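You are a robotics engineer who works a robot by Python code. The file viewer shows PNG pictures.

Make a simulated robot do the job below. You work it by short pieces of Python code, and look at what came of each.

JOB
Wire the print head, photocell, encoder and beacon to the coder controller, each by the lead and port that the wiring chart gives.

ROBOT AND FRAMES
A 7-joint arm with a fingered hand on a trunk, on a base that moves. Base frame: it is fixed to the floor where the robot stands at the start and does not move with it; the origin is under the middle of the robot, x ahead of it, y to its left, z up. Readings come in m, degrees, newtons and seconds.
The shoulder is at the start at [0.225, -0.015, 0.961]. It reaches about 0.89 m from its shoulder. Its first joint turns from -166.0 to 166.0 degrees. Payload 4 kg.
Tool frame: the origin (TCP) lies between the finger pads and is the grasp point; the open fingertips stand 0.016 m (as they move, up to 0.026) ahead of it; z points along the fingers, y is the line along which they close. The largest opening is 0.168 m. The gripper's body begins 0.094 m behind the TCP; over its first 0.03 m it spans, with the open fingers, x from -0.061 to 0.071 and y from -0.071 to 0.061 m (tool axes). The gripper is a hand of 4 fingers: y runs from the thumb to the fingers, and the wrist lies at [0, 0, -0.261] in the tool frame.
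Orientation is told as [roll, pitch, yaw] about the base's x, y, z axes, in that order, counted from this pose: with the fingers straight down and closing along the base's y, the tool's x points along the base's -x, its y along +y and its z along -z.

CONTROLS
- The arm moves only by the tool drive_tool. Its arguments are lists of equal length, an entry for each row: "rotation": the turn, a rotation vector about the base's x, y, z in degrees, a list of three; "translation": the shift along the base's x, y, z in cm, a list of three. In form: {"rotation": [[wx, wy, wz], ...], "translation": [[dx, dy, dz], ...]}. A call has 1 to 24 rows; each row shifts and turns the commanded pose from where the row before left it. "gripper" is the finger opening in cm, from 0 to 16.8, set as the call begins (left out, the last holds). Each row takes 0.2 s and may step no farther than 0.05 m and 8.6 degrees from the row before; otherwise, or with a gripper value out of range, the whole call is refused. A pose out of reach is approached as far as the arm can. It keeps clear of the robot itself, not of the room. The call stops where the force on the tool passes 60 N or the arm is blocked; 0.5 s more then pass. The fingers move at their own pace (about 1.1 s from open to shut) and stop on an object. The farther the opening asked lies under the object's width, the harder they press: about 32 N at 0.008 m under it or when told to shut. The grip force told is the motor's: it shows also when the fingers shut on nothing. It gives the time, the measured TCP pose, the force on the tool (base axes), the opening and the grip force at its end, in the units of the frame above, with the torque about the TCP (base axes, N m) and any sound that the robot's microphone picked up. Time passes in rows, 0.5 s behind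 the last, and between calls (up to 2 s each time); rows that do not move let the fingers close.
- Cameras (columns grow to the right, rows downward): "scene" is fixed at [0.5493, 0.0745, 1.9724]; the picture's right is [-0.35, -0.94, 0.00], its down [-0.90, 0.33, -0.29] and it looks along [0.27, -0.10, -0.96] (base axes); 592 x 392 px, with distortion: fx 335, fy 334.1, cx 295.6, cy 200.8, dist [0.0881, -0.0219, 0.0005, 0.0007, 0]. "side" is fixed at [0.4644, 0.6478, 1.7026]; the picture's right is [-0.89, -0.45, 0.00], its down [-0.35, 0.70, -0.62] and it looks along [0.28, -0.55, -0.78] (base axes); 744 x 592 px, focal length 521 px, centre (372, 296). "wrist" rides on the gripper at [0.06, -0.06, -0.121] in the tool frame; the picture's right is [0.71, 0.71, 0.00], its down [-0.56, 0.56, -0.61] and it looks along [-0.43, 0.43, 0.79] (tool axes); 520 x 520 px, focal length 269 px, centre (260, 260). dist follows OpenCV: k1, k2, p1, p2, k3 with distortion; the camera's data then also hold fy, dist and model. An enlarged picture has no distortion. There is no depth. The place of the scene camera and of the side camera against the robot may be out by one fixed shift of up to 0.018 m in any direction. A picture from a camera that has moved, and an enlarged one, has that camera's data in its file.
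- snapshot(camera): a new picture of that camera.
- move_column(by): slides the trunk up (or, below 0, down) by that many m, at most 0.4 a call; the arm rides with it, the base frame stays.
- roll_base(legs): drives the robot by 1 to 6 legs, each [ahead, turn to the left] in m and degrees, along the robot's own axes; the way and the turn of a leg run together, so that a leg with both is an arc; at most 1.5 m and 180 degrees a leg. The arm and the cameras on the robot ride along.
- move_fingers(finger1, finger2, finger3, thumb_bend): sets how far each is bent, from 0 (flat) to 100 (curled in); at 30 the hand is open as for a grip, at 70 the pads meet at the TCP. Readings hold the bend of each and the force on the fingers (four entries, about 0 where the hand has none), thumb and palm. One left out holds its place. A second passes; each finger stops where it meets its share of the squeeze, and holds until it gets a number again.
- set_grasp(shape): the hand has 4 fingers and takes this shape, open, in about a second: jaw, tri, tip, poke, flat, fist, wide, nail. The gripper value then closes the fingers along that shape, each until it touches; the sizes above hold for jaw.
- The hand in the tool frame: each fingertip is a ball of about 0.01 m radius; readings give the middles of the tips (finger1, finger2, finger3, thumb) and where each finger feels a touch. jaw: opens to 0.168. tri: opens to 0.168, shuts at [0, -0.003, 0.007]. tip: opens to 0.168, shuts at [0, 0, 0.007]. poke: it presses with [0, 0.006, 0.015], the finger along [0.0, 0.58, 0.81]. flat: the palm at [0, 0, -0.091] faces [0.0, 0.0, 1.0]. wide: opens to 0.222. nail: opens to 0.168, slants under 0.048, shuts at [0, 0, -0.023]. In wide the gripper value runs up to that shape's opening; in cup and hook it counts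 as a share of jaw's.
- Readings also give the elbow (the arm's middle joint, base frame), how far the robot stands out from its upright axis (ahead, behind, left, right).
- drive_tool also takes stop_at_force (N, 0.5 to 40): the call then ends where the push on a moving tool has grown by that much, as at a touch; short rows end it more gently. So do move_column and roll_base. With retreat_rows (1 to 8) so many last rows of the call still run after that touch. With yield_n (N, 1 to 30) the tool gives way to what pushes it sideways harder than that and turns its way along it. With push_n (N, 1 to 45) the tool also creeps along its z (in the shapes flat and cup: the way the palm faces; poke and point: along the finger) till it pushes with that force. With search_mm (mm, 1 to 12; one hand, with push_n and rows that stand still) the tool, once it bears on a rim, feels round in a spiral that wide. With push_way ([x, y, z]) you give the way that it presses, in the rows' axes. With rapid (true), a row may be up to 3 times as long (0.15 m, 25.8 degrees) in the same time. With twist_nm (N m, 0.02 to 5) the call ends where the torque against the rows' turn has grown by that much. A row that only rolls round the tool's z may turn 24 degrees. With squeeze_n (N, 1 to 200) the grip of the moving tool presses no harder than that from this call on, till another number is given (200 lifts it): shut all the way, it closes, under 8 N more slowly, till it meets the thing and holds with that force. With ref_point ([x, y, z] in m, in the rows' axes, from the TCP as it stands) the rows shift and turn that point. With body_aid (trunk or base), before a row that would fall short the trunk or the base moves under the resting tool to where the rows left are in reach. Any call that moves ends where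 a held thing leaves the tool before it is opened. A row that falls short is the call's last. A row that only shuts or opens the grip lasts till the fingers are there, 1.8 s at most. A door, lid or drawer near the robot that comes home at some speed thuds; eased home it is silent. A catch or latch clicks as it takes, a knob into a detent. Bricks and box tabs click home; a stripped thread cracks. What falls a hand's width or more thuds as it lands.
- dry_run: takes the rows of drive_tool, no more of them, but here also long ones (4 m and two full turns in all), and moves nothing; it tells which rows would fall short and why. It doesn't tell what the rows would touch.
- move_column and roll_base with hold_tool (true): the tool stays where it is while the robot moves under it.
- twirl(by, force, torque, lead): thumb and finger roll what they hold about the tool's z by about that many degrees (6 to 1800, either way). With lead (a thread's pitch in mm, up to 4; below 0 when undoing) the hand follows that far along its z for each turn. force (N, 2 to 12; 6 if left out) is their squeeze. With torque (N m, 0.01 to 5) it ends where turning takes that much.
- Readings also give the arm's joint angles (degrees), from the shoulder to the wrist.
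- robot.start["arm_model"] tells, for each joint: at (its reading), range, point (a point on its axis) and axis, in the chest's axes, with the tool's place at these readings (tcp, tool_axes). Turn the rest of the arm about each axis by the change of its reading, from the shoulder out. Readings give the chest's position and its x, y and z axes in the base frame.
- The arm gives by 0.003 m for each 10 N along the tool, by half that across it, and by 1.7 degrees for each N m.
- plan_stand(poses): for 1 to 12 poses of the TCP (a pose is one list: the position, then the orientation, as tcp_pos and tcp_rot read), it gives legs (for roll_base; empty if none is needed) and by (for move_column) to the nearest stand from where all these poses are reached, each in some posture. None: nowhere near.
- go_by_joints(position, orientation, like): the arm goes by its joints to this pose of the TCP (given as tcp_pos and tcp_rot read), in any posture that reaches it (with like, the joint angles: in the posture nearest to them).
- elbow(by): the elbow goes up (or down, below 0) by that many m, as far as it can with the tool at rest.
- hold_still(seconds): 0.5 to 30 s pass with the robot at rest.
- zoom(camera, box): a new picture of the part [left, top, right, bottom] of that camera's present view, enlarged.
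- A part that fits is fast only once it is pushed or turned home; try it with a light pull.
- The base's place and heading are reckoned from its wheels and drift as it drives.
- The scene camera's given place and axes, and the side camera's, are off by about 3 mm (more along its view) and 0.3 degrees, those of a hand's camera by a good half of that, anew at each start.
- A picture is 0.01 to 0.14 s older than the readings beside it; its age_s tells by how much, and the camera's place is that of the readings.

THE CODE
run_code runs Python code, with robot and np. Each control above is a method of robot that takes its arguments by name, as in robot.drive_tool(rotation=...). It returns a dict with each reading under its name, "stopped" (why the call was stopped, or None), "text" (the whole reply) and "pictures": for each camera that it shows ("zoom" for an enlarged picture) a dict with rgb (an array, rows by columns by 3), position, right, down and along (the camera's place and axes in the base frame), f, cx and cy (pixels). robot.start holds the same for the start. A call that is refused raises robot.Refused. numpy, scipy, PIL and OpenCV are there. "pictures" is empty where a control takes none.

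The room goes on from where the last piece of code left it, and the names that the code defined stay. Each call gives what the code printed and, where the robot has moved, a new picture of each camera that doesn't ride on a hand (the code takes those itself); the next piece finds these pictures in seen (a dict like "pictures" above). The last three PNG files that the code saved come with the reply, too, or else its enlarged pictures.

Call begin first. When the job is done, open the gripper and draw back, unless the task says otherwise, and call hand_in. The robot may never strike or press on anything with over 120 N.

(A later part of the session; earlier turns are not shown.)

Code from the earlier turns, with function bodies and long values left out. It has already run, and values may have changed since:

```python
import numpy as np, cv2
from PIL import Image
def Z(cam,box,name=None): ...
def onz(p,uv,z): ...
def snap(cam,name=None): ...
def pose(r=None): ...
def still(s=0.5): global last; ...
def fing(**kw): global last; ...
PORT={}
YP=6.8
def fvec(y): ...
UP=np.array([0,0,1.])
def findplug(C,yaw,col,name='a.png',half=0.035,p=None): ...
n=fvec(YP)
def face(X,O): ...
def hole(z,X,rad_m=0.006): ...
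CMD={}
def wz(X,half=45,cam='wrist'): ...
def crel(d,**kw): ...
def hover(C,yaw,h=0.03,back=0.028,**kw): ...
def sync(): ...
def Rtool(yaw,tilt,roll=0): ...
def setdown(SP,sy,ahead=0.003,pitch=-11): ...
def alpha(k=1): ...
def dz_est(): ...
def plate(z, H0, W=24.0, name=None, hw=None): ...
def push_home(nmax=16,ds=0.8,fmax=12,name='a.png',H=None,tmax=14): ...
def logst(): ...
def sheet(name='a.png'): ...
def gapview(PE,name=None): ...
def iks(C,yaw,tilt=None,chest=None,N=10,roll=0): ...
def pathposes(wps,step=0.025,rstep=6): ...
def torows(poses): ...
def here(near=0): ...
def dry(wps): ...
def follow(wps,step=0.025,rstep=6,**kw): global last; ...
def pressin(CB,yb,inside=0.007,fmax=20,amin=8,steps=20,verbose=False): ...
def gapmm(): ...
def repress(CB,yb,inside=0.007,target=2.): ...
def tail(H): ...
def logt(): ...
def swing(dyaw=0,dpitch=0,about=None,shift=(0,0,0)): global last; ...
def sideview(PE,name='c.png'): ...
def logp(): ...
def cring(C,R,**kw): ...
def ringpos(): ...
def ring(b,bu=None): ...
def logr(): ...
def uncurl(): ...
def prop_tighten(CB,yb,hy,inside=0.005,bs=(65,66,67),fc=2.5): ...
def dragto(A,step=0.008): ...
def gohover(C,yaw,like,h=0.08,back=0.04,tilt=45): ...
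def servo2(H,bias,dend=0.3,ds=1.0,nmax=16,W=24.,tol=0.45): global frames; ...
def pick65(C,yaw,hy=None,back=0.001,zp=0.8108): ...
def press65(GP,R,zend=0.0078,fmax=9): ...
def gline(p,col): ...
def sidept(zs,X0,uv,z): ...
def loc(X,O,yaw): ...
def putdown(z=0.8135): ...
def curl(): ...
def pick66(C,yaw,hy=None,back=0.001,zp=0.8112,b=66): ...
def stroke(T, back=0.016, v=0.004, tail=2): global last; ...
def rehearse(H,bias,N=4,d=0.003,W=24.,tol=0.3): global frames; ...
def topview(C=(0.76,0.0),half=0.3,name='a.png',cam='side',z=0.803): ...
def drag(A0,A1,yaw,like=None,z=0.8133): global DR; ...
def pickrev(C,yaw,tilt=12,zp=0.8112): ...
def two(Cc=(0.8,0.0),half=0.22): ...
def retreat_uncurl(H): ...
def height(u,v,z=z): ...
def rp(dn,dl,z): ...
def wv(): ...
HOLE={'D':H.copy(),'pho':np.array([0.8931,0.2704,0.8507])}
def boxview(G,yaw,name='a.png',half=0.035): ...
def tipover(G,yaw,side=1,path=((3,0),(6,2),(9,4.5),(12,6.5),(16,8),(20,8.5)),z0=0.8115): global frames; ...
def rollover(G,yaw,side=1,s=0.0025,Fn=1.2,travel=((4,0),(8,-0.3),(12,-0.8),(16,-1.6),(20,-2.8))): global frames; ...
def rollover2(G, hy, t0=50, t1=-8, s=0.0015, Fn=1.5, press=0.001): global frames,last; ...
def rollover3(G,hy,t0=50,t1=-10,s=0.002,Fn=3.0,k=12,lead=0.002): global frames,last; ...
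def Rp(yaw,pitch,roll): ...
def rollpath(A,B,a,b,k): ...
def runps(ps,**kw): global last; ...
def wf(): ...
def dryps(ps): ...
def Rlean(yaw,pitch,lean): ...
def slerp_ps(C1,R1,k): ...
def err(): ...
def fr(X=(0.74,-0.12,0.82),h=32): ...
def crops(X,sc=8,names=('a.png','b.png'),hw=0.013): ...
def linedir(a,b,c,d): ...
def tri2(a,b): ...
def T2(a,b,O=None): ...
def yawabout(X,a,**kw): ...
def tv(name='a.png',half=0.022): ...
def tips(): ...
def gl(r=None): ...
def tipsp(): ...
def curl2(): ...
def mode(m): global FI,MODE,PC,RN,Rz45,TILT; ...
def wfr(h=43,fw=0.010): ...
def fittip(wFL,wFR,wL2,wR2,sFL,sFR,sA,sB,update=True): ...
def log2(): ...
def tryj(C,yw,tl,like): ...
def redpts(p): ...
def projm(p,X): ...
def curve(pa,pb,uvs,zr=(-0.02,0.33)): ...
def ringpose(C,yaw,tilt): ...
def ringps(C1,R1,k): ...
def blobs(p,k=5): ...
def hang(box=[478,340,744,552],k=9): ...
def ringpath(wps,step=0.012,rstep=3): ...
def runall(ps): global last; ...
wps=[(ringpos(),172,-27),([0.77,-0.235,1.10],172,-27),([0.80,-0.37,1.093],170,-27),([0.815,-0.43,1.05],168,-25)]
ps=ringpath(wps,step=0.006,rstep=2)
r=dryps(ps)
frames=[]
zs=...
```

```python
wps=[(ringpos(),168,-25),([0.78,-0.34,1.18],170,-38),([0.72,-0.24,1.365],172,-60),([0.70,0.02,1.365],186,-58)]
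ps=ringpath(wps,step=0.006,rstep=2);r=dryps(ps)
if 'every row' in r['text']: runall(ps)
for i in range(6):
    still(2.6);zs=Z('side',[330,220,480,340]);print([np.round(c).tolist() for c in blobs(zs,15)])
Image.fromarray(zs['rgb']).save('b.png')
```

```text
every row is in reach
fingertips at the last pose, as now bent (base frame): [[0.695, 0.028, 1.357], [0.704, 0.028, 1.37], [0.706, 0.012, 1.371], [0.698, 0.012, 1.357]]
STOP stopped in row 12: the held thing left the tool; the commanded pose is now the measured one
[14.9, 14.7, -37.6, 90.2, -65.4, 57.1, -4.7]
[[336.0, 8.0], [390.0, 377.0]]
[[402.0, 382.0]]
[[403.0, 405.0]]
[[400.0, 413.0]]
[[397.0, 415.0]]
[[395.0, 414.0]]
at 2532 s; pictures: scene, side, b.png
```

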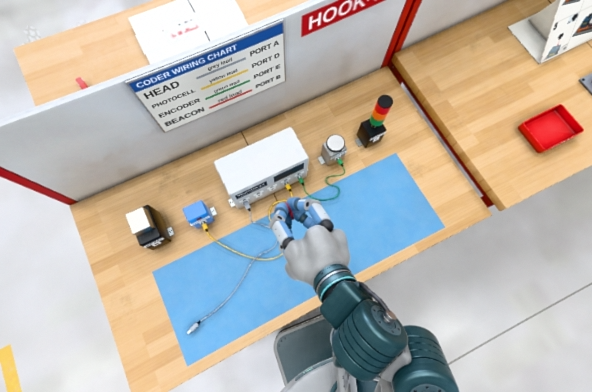

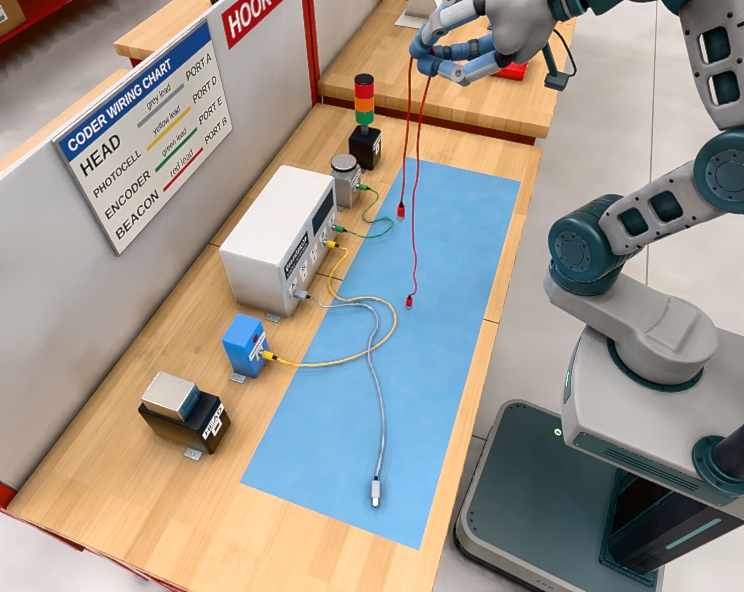

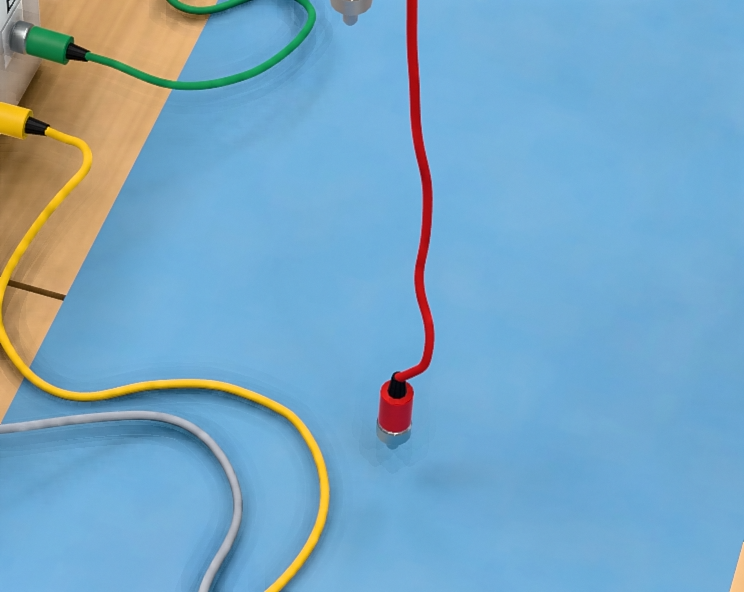

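```python
wps=[(ringpos(),186,-58),([0.705,0.0,1.345],186,-58),([0.715,-0.05,1.312],184,-56),([0.722,-0.085,1.275],180,-50),([0.73,-0.13,1.22],178,-43)]
ps=ringpath(wps,step=0.004,rstep=1.5);r=dryps(ps)
if 'every row' in r['text']: runall(ps)
def watch(box=[330,170,560,354],k=4,dt=0.8):
    global frames
    frames=[]
    for i in range(k):
        zs=Z('side',box);frames.append(cv2.resize(zs['rgb'],(372,296),interpolation=cv2.INTER_AREA));still(dt)
    sheet('a.png')
watch()
```

```text
every row is in reach
fingertips at the last pose, as now bent (base frame): [[0.724, -0.12, 1.215], [0.736, -0.121, 1.226], [0.736, -0.138, 1.226], [0.724, -0.137, 1.215]]
STOP stopped in row 2: the held thing left the tool; the commanded pose is now the measured one
STOP stopped in row 3: the held thing left the tool; the commanded pose is now the measured one
STOP stopped in row 9: the held thing left the tool; the commanded pose is now the measured one
[18.3, 30.0, -29.9, 111.7, -53.8, 52.2, -35.2]
at 2552 s; pictures: scene, side, a.png
```

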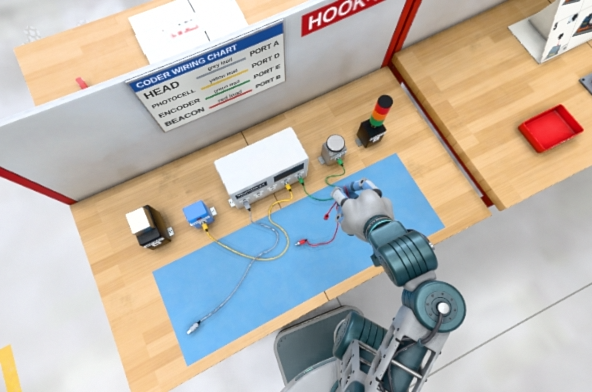

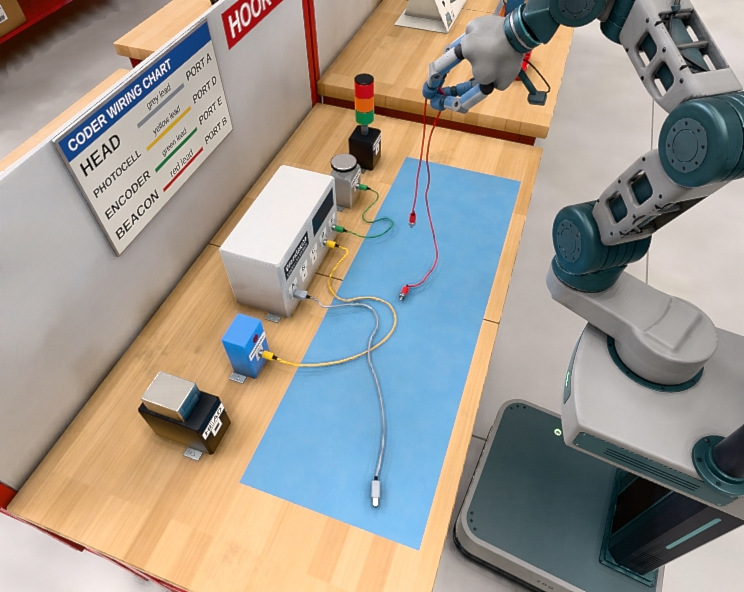

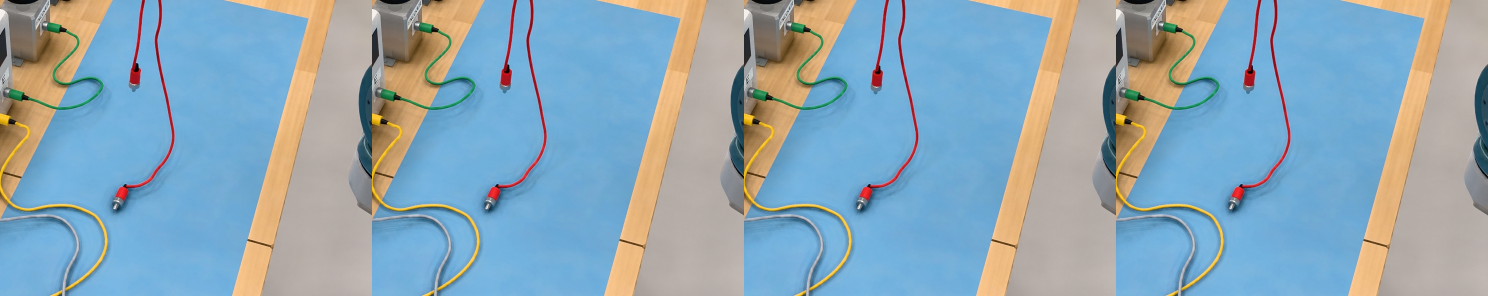

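```python
wps=[(ringpos(),178,-43),([0.74,-0.20,1.145],175,-34),([0.78,-0.255,1.122],172,-29)]
runall(ringpath(wps,step=0.004,rstep=1.5));still(3.0)
wps=[(ringpos(),172,-29),([0.785,-0.275,1.102],172,-28),([0.785,-0.31,1.08],171,-27),([0.775,-0.345,1.03],170,-24)]
runall(ringpath(wps,step=0.003,rstep=1.5));watch()
```

```text
[15.3, 29.4, -1.2, 100.1, -29.1, 53.3, -53.9]
[20.0, 29.2, 14.8, 97.1, -21.6, 47.0, -65.6]
at 2581 s; pictures: scene, side, a.png
```

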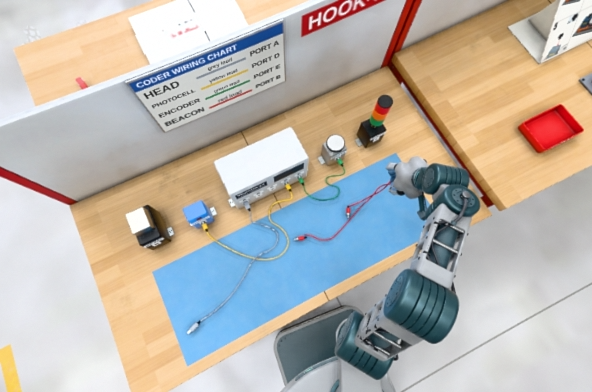

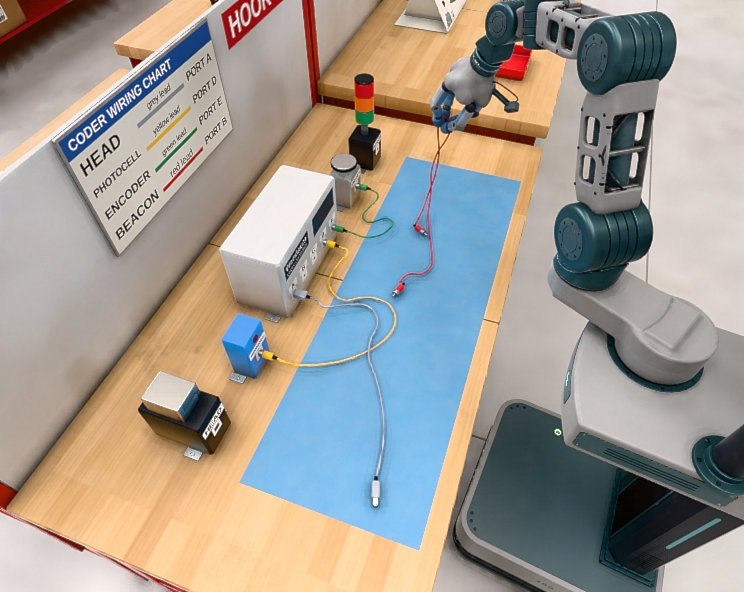

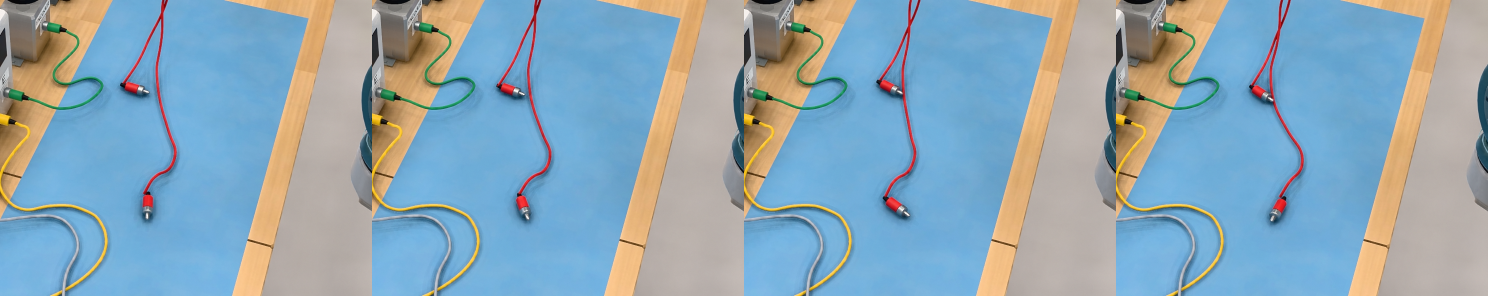

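```python
wps=[(ringpos(),170,-24),([0.775,-0.39,0.95],170,-17),([0.775,-0.445,0.87],170,-10),([0.775,-0.46,0.825],170,-6)]
ps=ringpath(wps,step=0.005,rstep=1.5);r=dryps(ps)
if 'every row' in r['text']: runall(ps)
watch([330,150,560,334],8,1.0)
```

```text
every row is in reach
fingertips at the last pose, as now bent (base frame): [[0.768, -0.45, 0.821], [0.783, -0.454, 0.823], [0.781, -0.47, 0.823], [0.765, -0.466, 0.821]]
STOP stopped in row 6: the held thing left the tool; the commanded pose is now the measured one
STOP stopped in row 17: the held thing left the tool; the commanded pose is now the measured one
[31.2, 15.5, 60.0, 58.9, -6.5, 55.9, -76.0]
at 2601 s; pictures: scene, side, a.png
```

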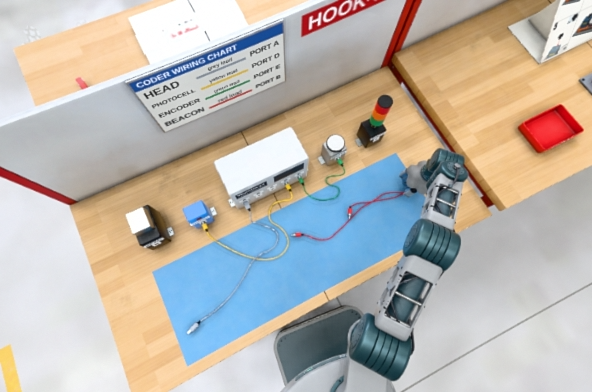

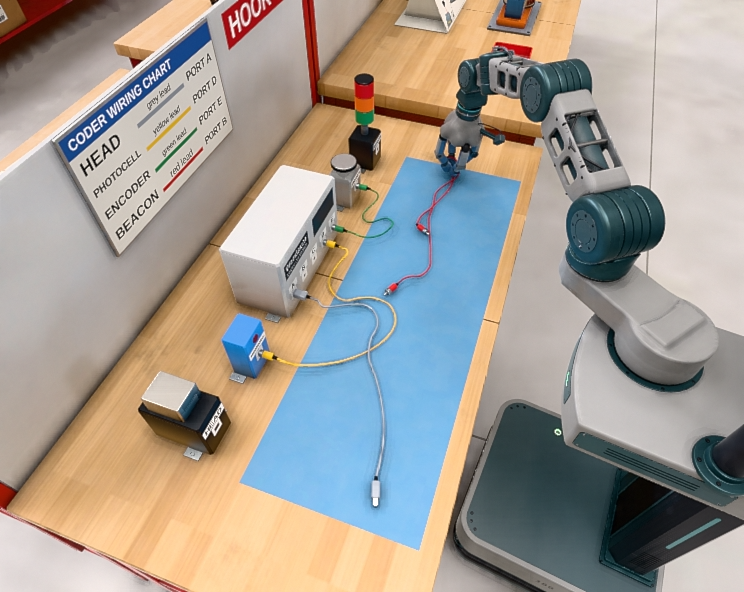

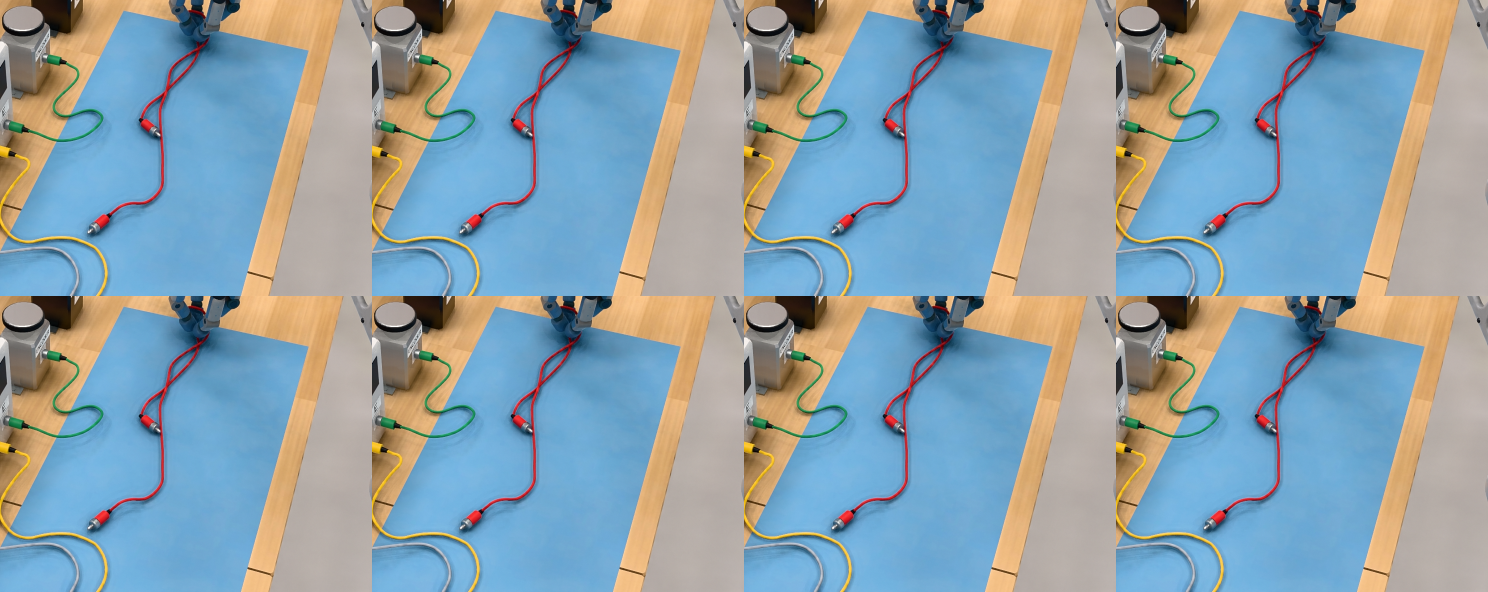

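```python
topview((0.77,-0.34),0.15,name='a.png');topview((0.77,-0.34),0.15,name='b.png',cam='scene');snap('wrist','c.png')
```

```text
at 2601 s; pictures: a.png, b.png, c.png
```

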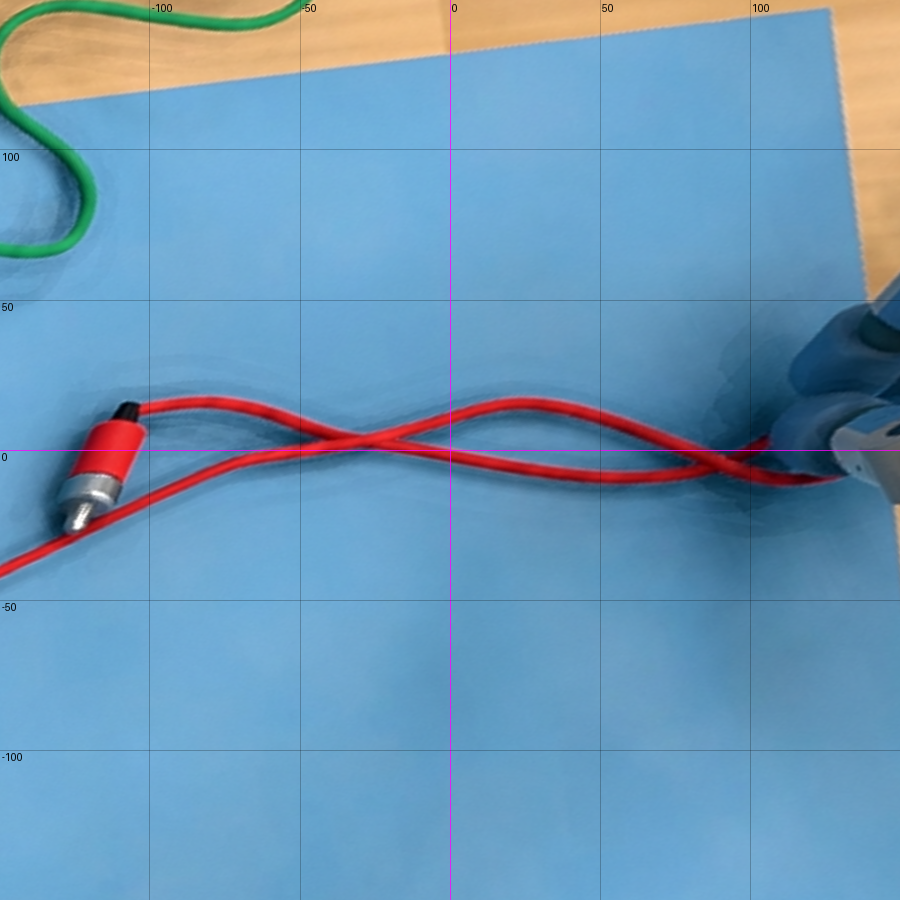

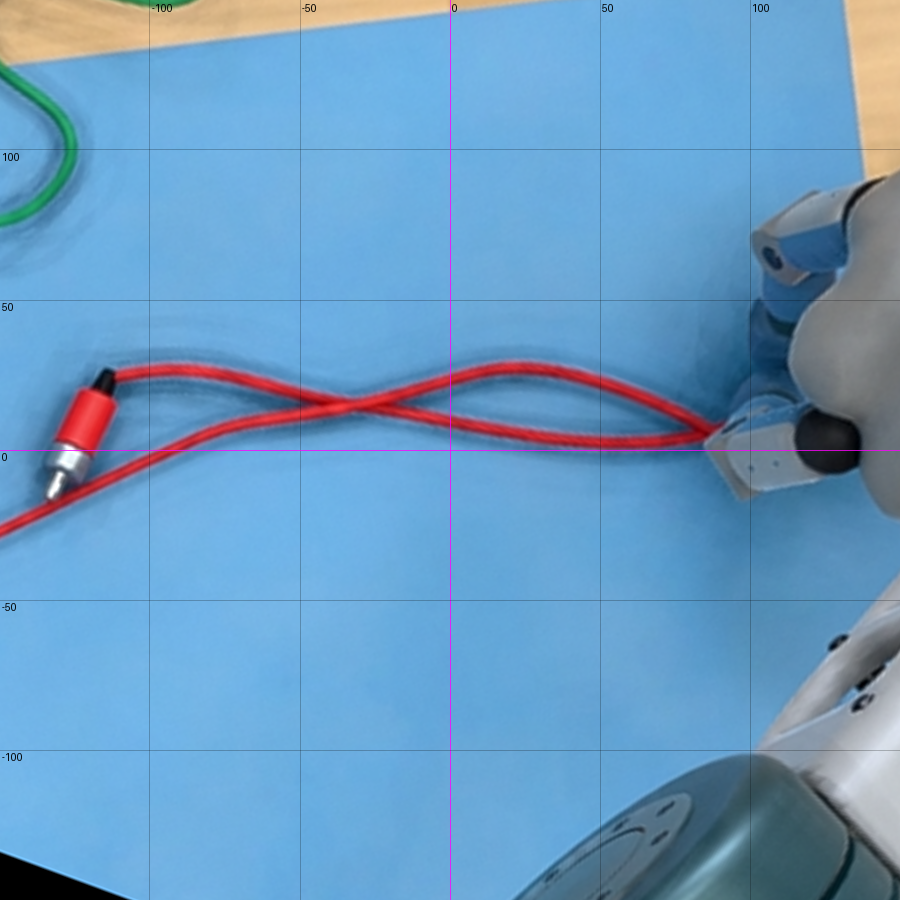

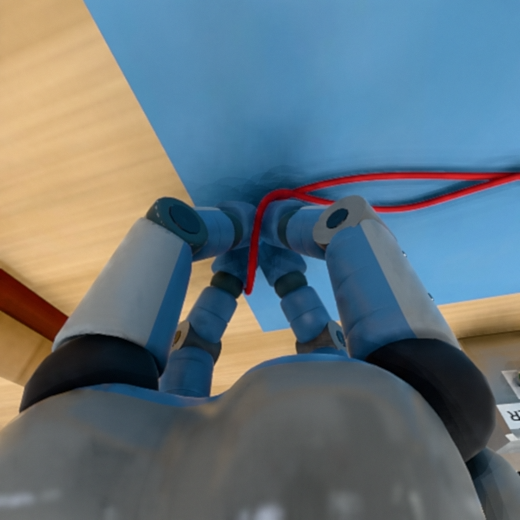

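```python
cring([0.775,-0.462,0.817],Rtool(170,-5),step=0.003);ring(62);snap('wrist','b.png');ring(52);still(1.0);snap('wrist','c.png');watch([330,130,560,314],4,0.8)
```

```text
[63.0, 62.0, 63.0, 62.0] [0.0, 0.1, 0.0, 0.0, 0.0, 0.0] [0.  0.  0.1]
[52.0, 52.0, 52.0, 52.0] [0.1, 0.0, 0.0, 0.0, 0.1, 0.1] [-0.3  0.1  0. ]
at 2609 s; pictures: scene, side, b.png, c.png, a.png
```

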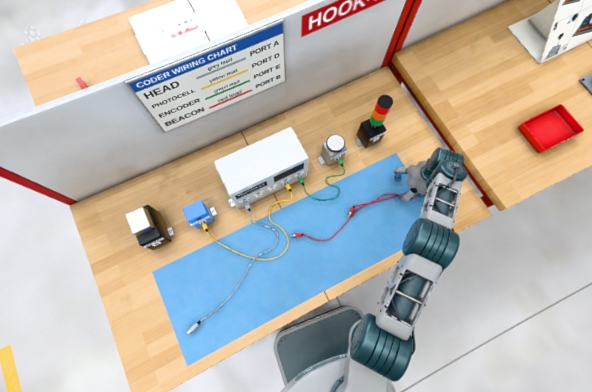

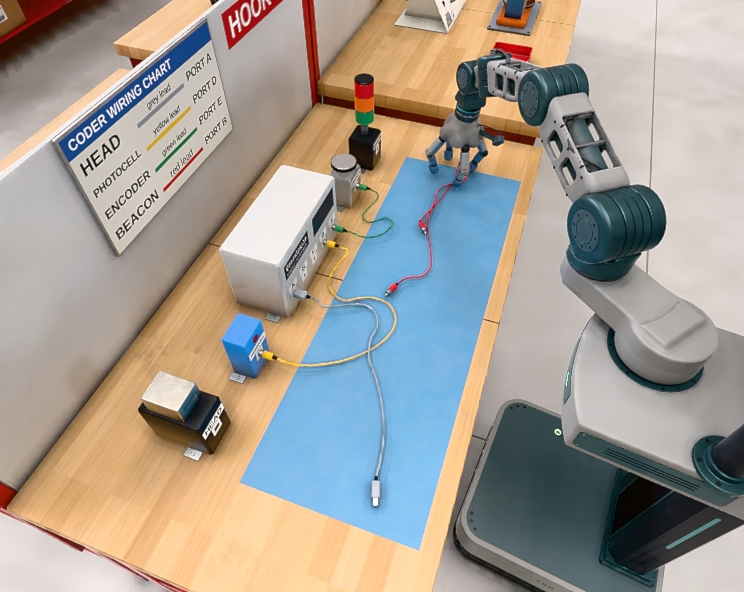

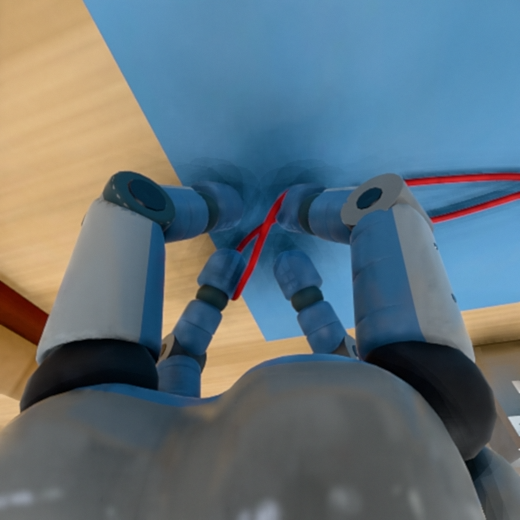

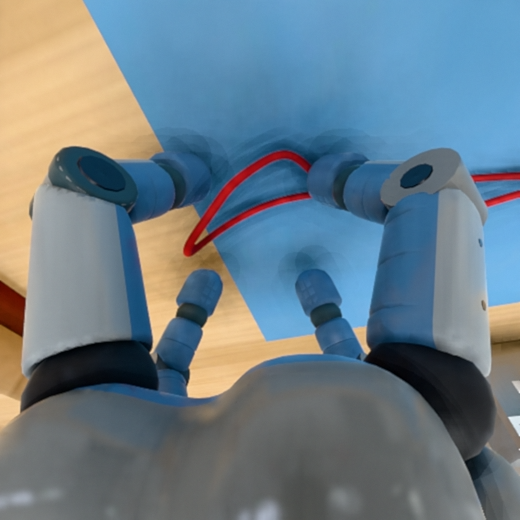

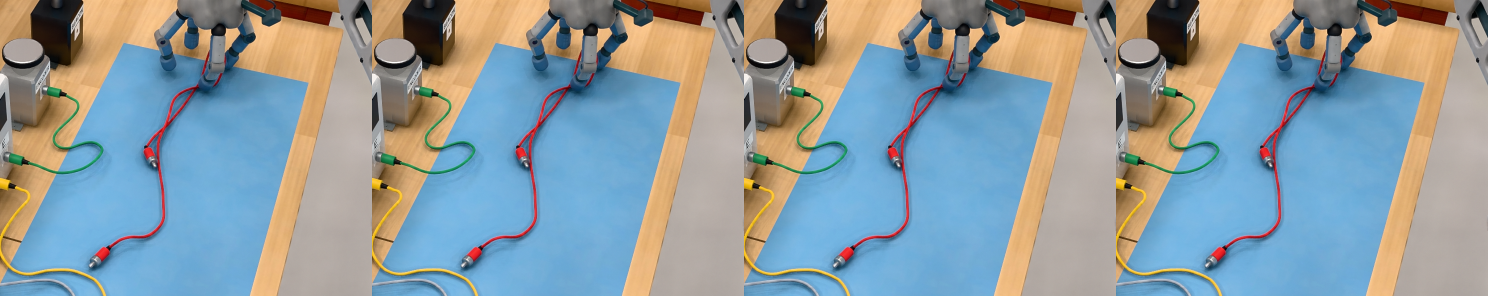

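```python
frames=[]
for dz in (0.02,0.025,0.04,0.06):
    crel([0,0,dz],step=0.005);frames.append(cv2.resize(snap('wrist')['rgb'],(360,360)))
sheet('b.png');watch([330,130,560,314],4,0.8)
```

```text
at 2621 s; pictures: scene, side, b.png, a.png
```

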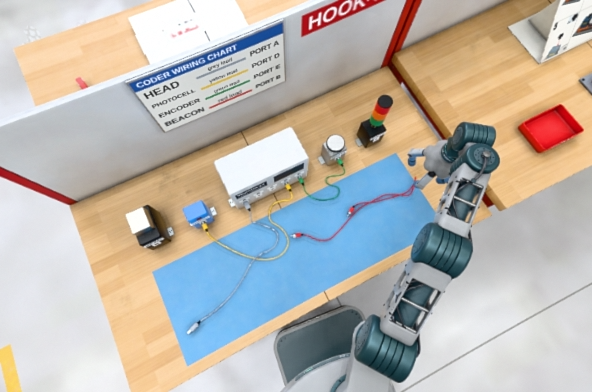

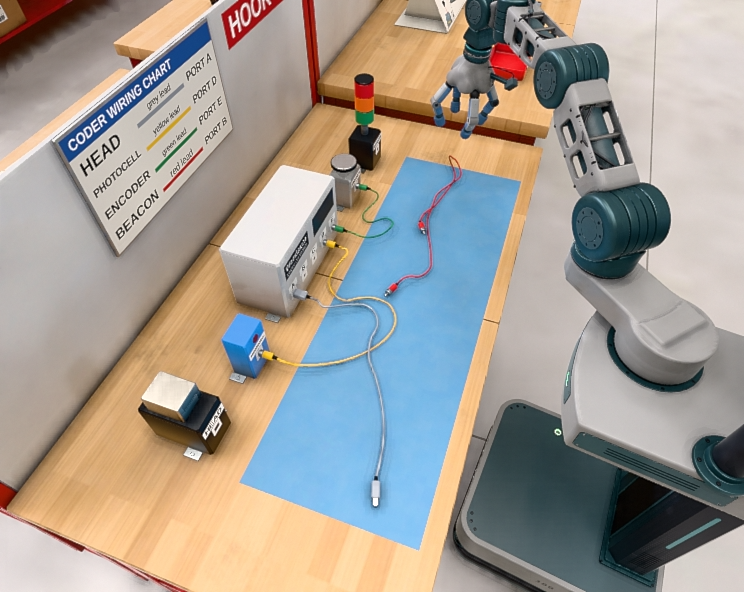

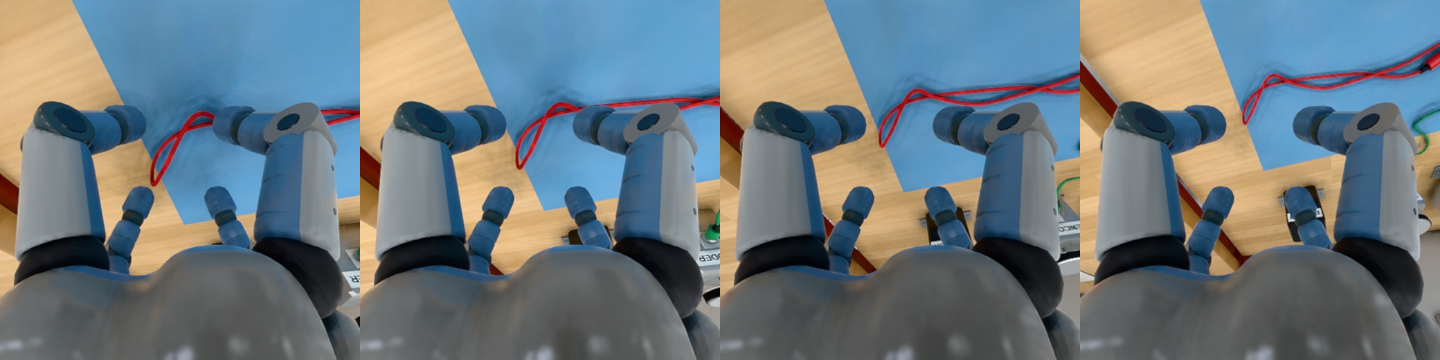

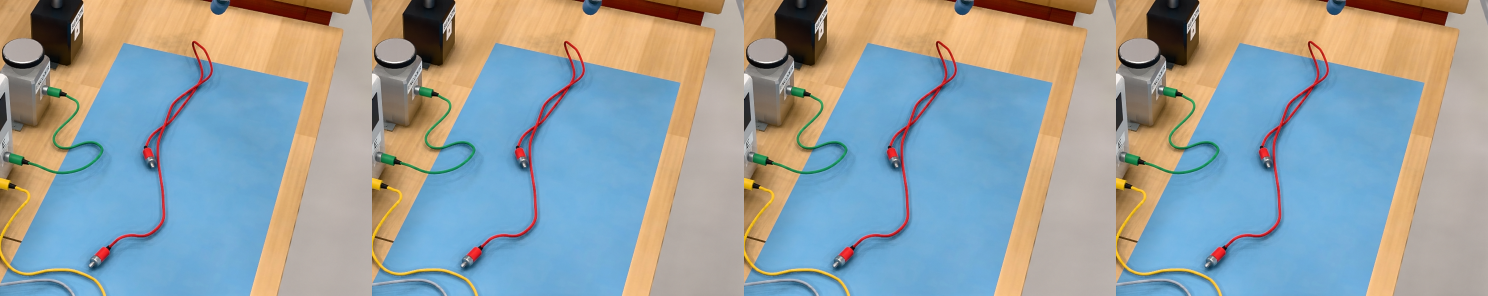

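```python
runall(ringpath([(ringpos(),170,-5),([0.70,-0.25,1.03],110,5),([0.68,-0.1,1.02],60,35)],step=0.03,rstep=7))
last=robot.move_column(by=-0.055);CMD['P'],CMD['R']=pose();print(last['chest position'])
mode('adj');fing(finger1=62,finger2=62,finger3=62,thumb_bend=62);curl()
C=np.array([0.755,-0.008,0.807]);yaw=60
s=iks(C,yaw,N=10);print(s)
like=min(s,key=lambda q:np.abs(q-np.array([-30,80,36,120,-40,30,60])).sum())
gohover(C,yaw,like,h=0.08,back=0.04);hover(C,yaw,h=0.035,back=0.022);err()
C,yaw=findplug(C,yaw,'r');print(C,yaw);snap('wrist','c.png')
```

```text
[12.1, 46.8, 3.4, 123.1, -61.9, 55.3, 68.4]
[0.1861, -0.0018, 1.0437]
[62.0, 100.0, 87.0, 62.0] [[0.6, -23.4, -55.1], [17.7, 0.5, -24.8]]
[array([-15.,  67.,  42., 117., -49.,  30.,  46.]), array([ 73., -62.,  43., 110., -42.,   6.,  76.])]
[-8.7, 66.3, 28.2, 119.0, -56.2, 41.1, 53.1] None
pinch [ 0.7439 -0.0279  0.8414] dP [-0.1 -0.9 -0.5] dR [-0.1  0.1  0.2]
width 0.0136 len 0.0184 off [ 0.0015 -0.0167] dyaw 17.8
[ 0.748  -0.0232  0.807 ] 77.75
at 2635 s; pictures: scene, side, a.png, c.png
```

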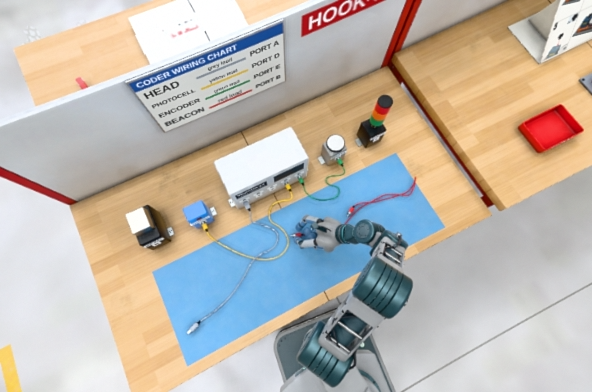

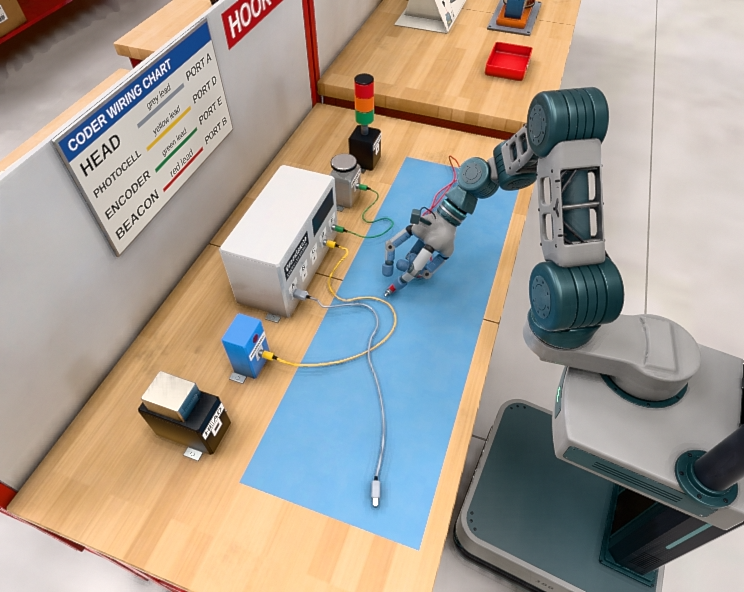

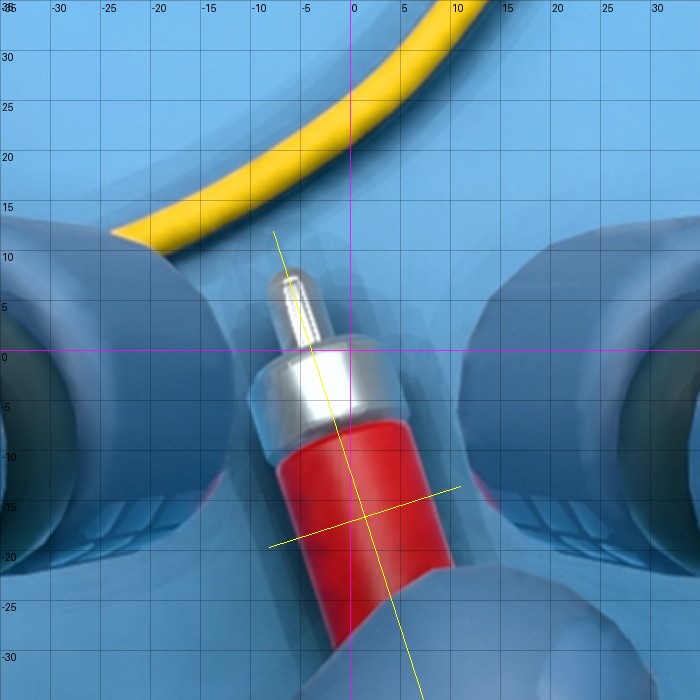

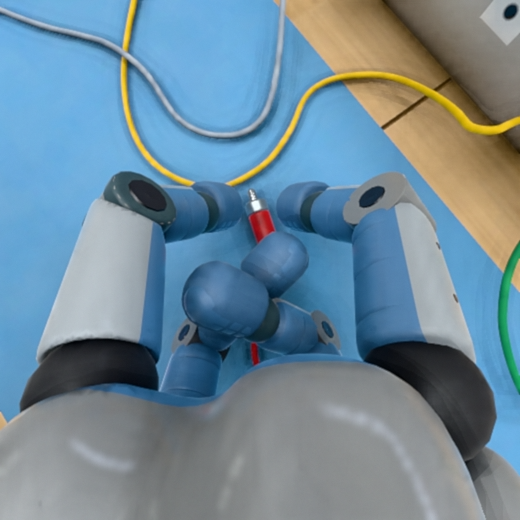

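```python
CL,yawL=C.copy(),yaw
PE=PORT['B'].copy()
follow([here(60),(np.array([0.76,-0.01,0.89]),45,45),(PE-0.075*n+0.03*UP,YP,45),(PE-0.05*n+0.004*UP,YP,45)],step=0.015,rstep=5);sync();err()
z=wz(PE,43);Image.fromarray(z['rgb']).save('b.png')
H0=onz(z,hole(z,PE,0.012),0.85);Hm=plate(z,H0,name='a.png');print(face(H0,PE),face(Hm,PE))
V=crops(Hm,hw=0.02,names=('b.png','c.png'))
```

```text
[-42.3, 61.0, 25.7, 125.6, -18.2, -12.6, 112.4]
pinch [0.8696 0.0562 0.8542] dP [-0.7 -1.   0.3] dR [0.1 0.2 0. ]
[-1.9 -6.   0. ] [-1.8 -6.   0.4]
at 2638 s; pictures: scene, side, a.png, b.png, c.png
```

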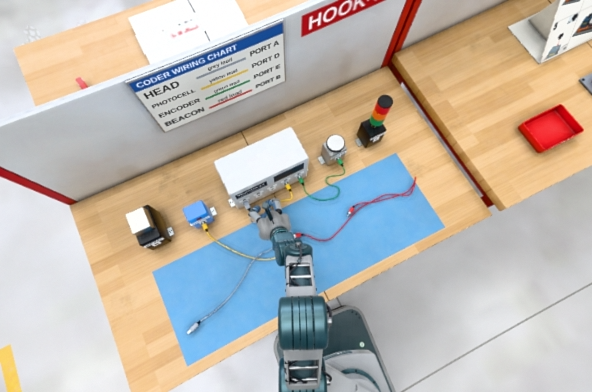

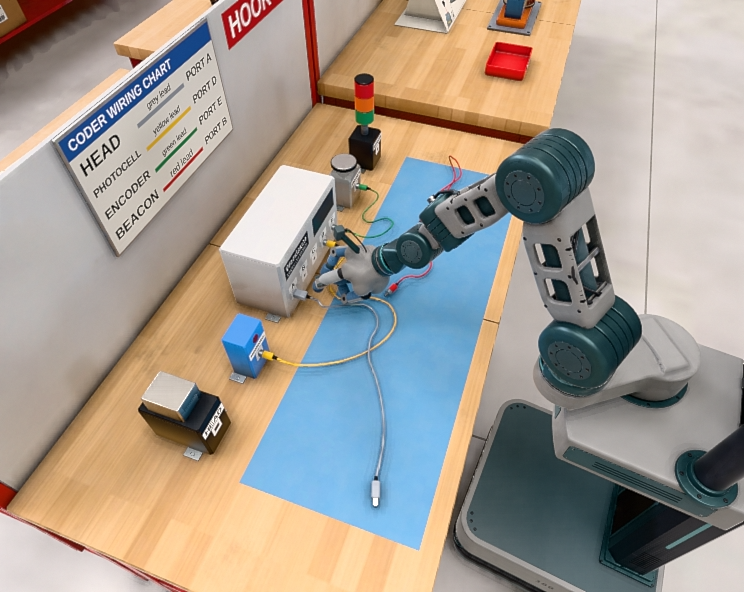

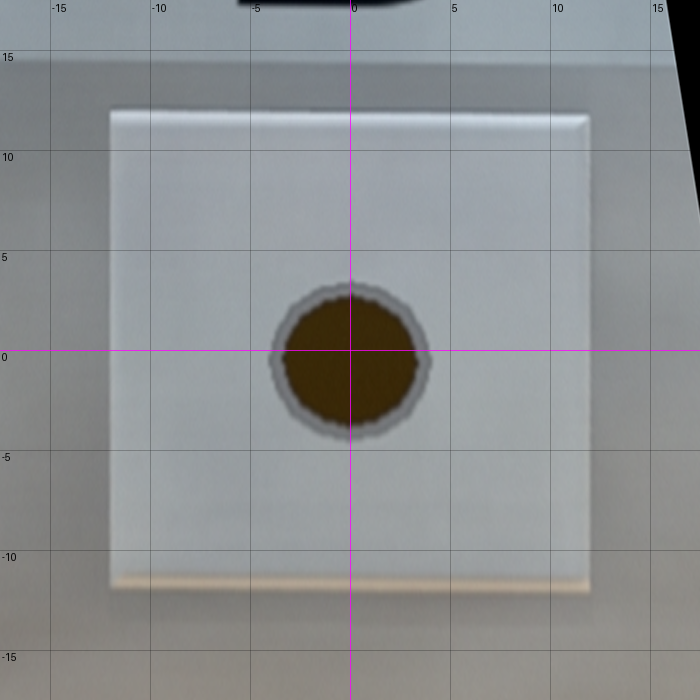

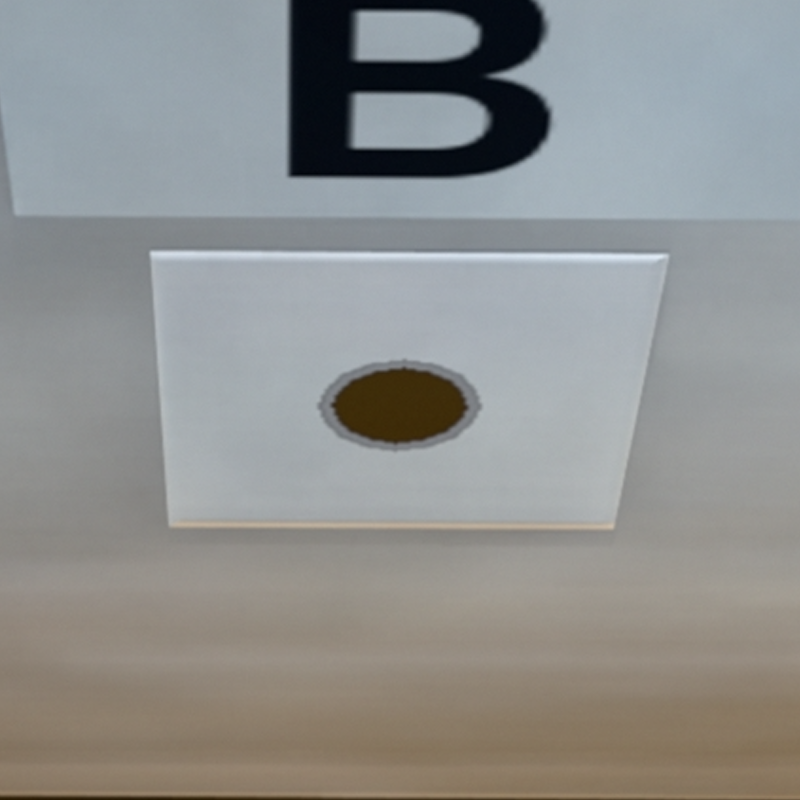

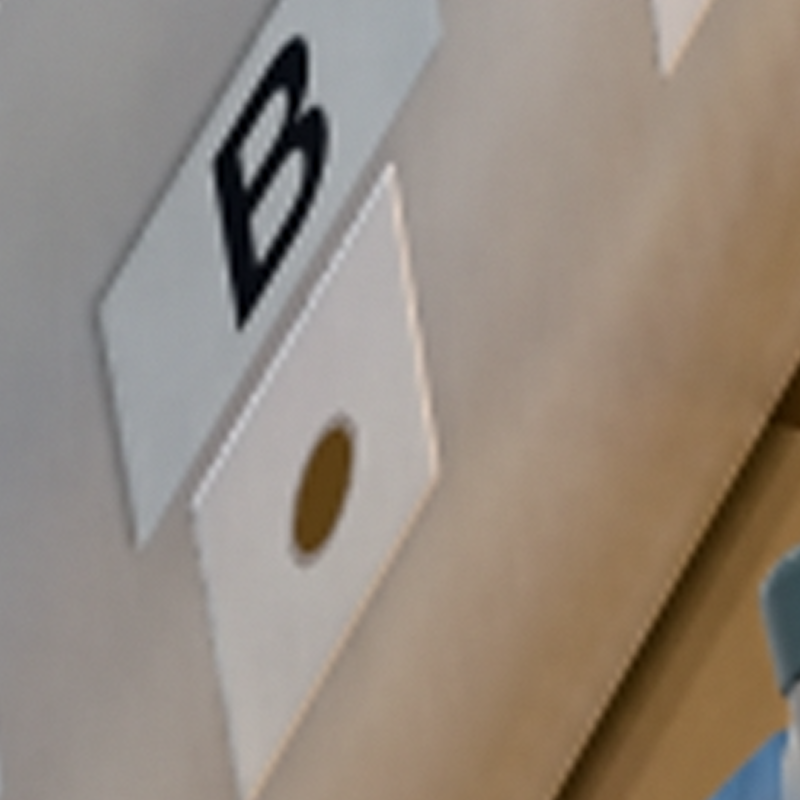

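```python
DW=(Hm-PORT['B'])*[1,1,0];HOLE['B']=Hm.copy();PE=Hm.copy();print(DW)
def sfix(z):
    z=dict(z);k=z['f']/3150;z['cx']=z['cx']-4.5*k;z['cy']=z['cy']-12.5*k;z['position']=np.array(z['position'])+DW;return z
C,yaw=CL,yawL
follow([here(7),(PE-0.08*n+0.04*UP,YP,45),(np.array([0.76,-0.03,0.89]),55,45),(C+[0,0,0.035]-0.022*fvec(yaw),yaw,45)],step=0.015,rstep=5);sync()
C,yaw=findplug(C-0.002*fvec(yaw),yaw,'r');print(C,yaw)
```

```text
[-0.0011 -0.0062  0.    ]
[-1.4, 51.1, 43.0, 103.6, -58.2, 48.4, 48.1]
width 0.0135 len 0.0211 off [0.     0.0015] dyaw 0.0
[ 0.7479 -0.0237  0.807 ] 77.75
at 2643 s; pictures: scene, side, a.png
```

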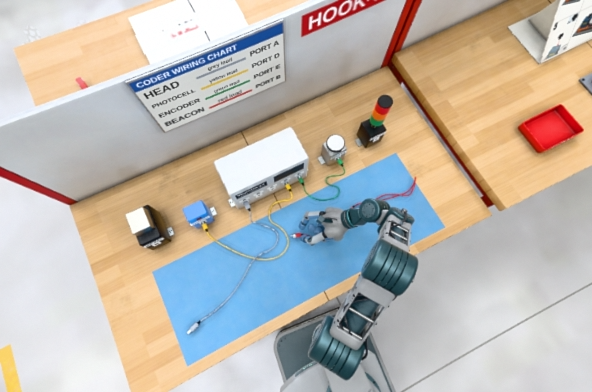

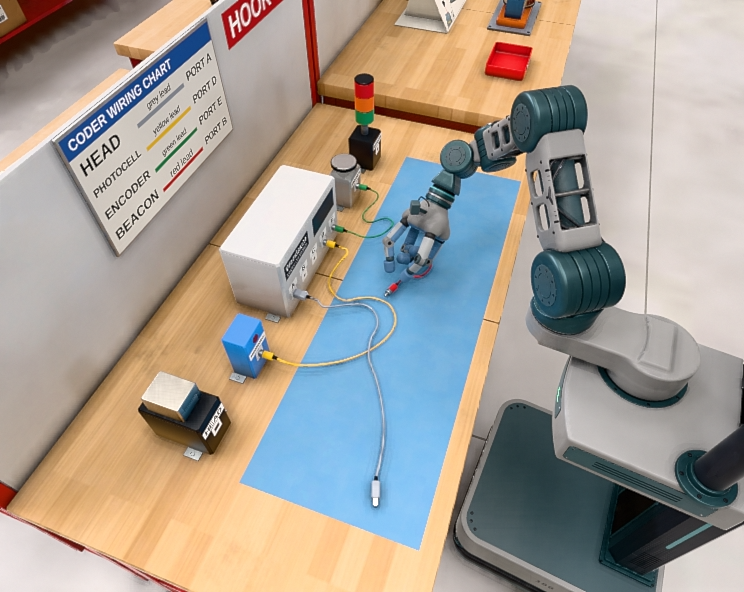

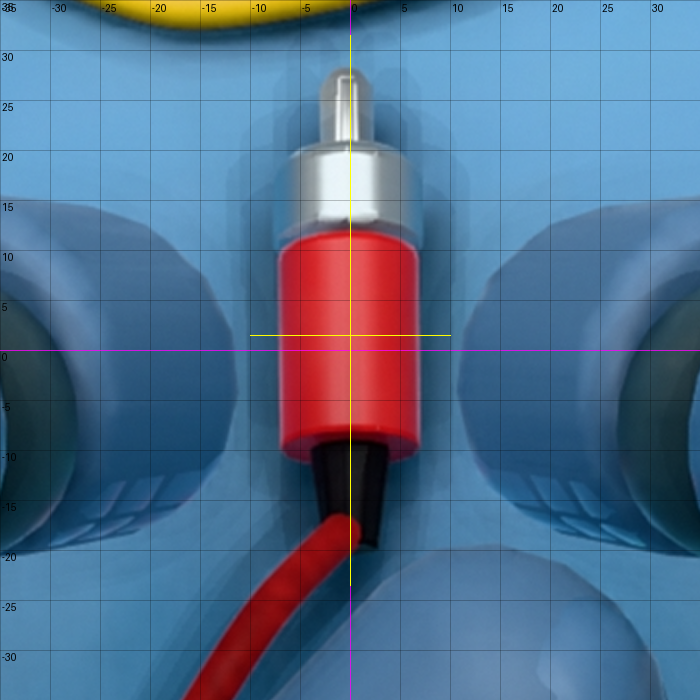

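```python
import inspect
topview((0.76,-0.1),0.4,'a.png')
C,yaw=findplug(C,yaw,'r','b.png');print(C,yaw)
snap('wrist','c.png') if False else None
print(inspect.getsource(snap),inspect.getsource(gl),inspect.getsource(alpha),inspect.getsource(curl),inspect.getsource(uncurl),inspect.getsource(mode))
```

```text
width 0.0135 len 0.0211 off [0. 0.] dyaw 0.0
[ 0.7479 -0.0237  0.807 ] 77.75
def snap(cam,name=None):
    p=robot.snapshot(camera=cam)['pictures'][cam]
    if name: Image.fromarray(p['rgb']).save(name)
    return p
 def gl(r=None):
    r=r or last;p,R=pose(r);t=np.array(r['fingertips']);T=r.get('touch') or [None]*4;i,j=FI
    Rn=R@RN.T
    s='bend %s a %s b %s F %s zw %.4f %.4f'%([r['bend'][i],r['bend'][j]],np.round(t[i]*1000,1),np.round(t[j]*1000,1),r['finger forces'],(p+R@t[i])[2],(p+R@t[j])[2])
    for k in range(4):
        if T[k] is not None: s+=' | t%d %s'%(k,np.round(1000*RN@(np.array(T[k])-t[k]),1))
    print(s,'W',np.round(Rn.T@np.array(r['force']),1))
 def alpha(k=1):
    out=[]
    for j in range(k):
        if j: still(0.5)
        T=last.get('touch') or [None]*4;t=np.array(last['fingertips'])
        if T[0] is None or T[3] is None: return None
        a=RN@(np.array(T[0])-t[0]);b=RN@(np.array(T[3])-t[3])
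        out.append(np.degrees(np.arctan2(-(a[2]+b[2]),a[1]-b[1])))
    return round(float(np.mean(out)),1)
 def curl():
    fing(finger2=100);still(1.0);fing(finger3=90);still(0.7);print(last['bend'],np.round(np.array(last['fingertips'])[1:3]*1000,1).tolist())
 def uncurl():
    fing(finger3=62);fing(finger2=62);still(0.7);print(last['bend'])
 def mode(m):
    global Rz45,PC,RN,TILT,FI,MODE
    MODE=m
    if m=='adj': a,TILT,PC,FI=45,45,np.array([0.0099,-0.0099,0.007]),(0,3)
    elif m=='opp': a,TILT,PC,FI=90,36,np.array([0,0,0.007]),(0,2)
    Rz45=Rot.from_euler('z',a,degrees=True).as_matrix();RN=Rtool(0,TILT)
at 2643 s; pictures: a.png, b.png
```

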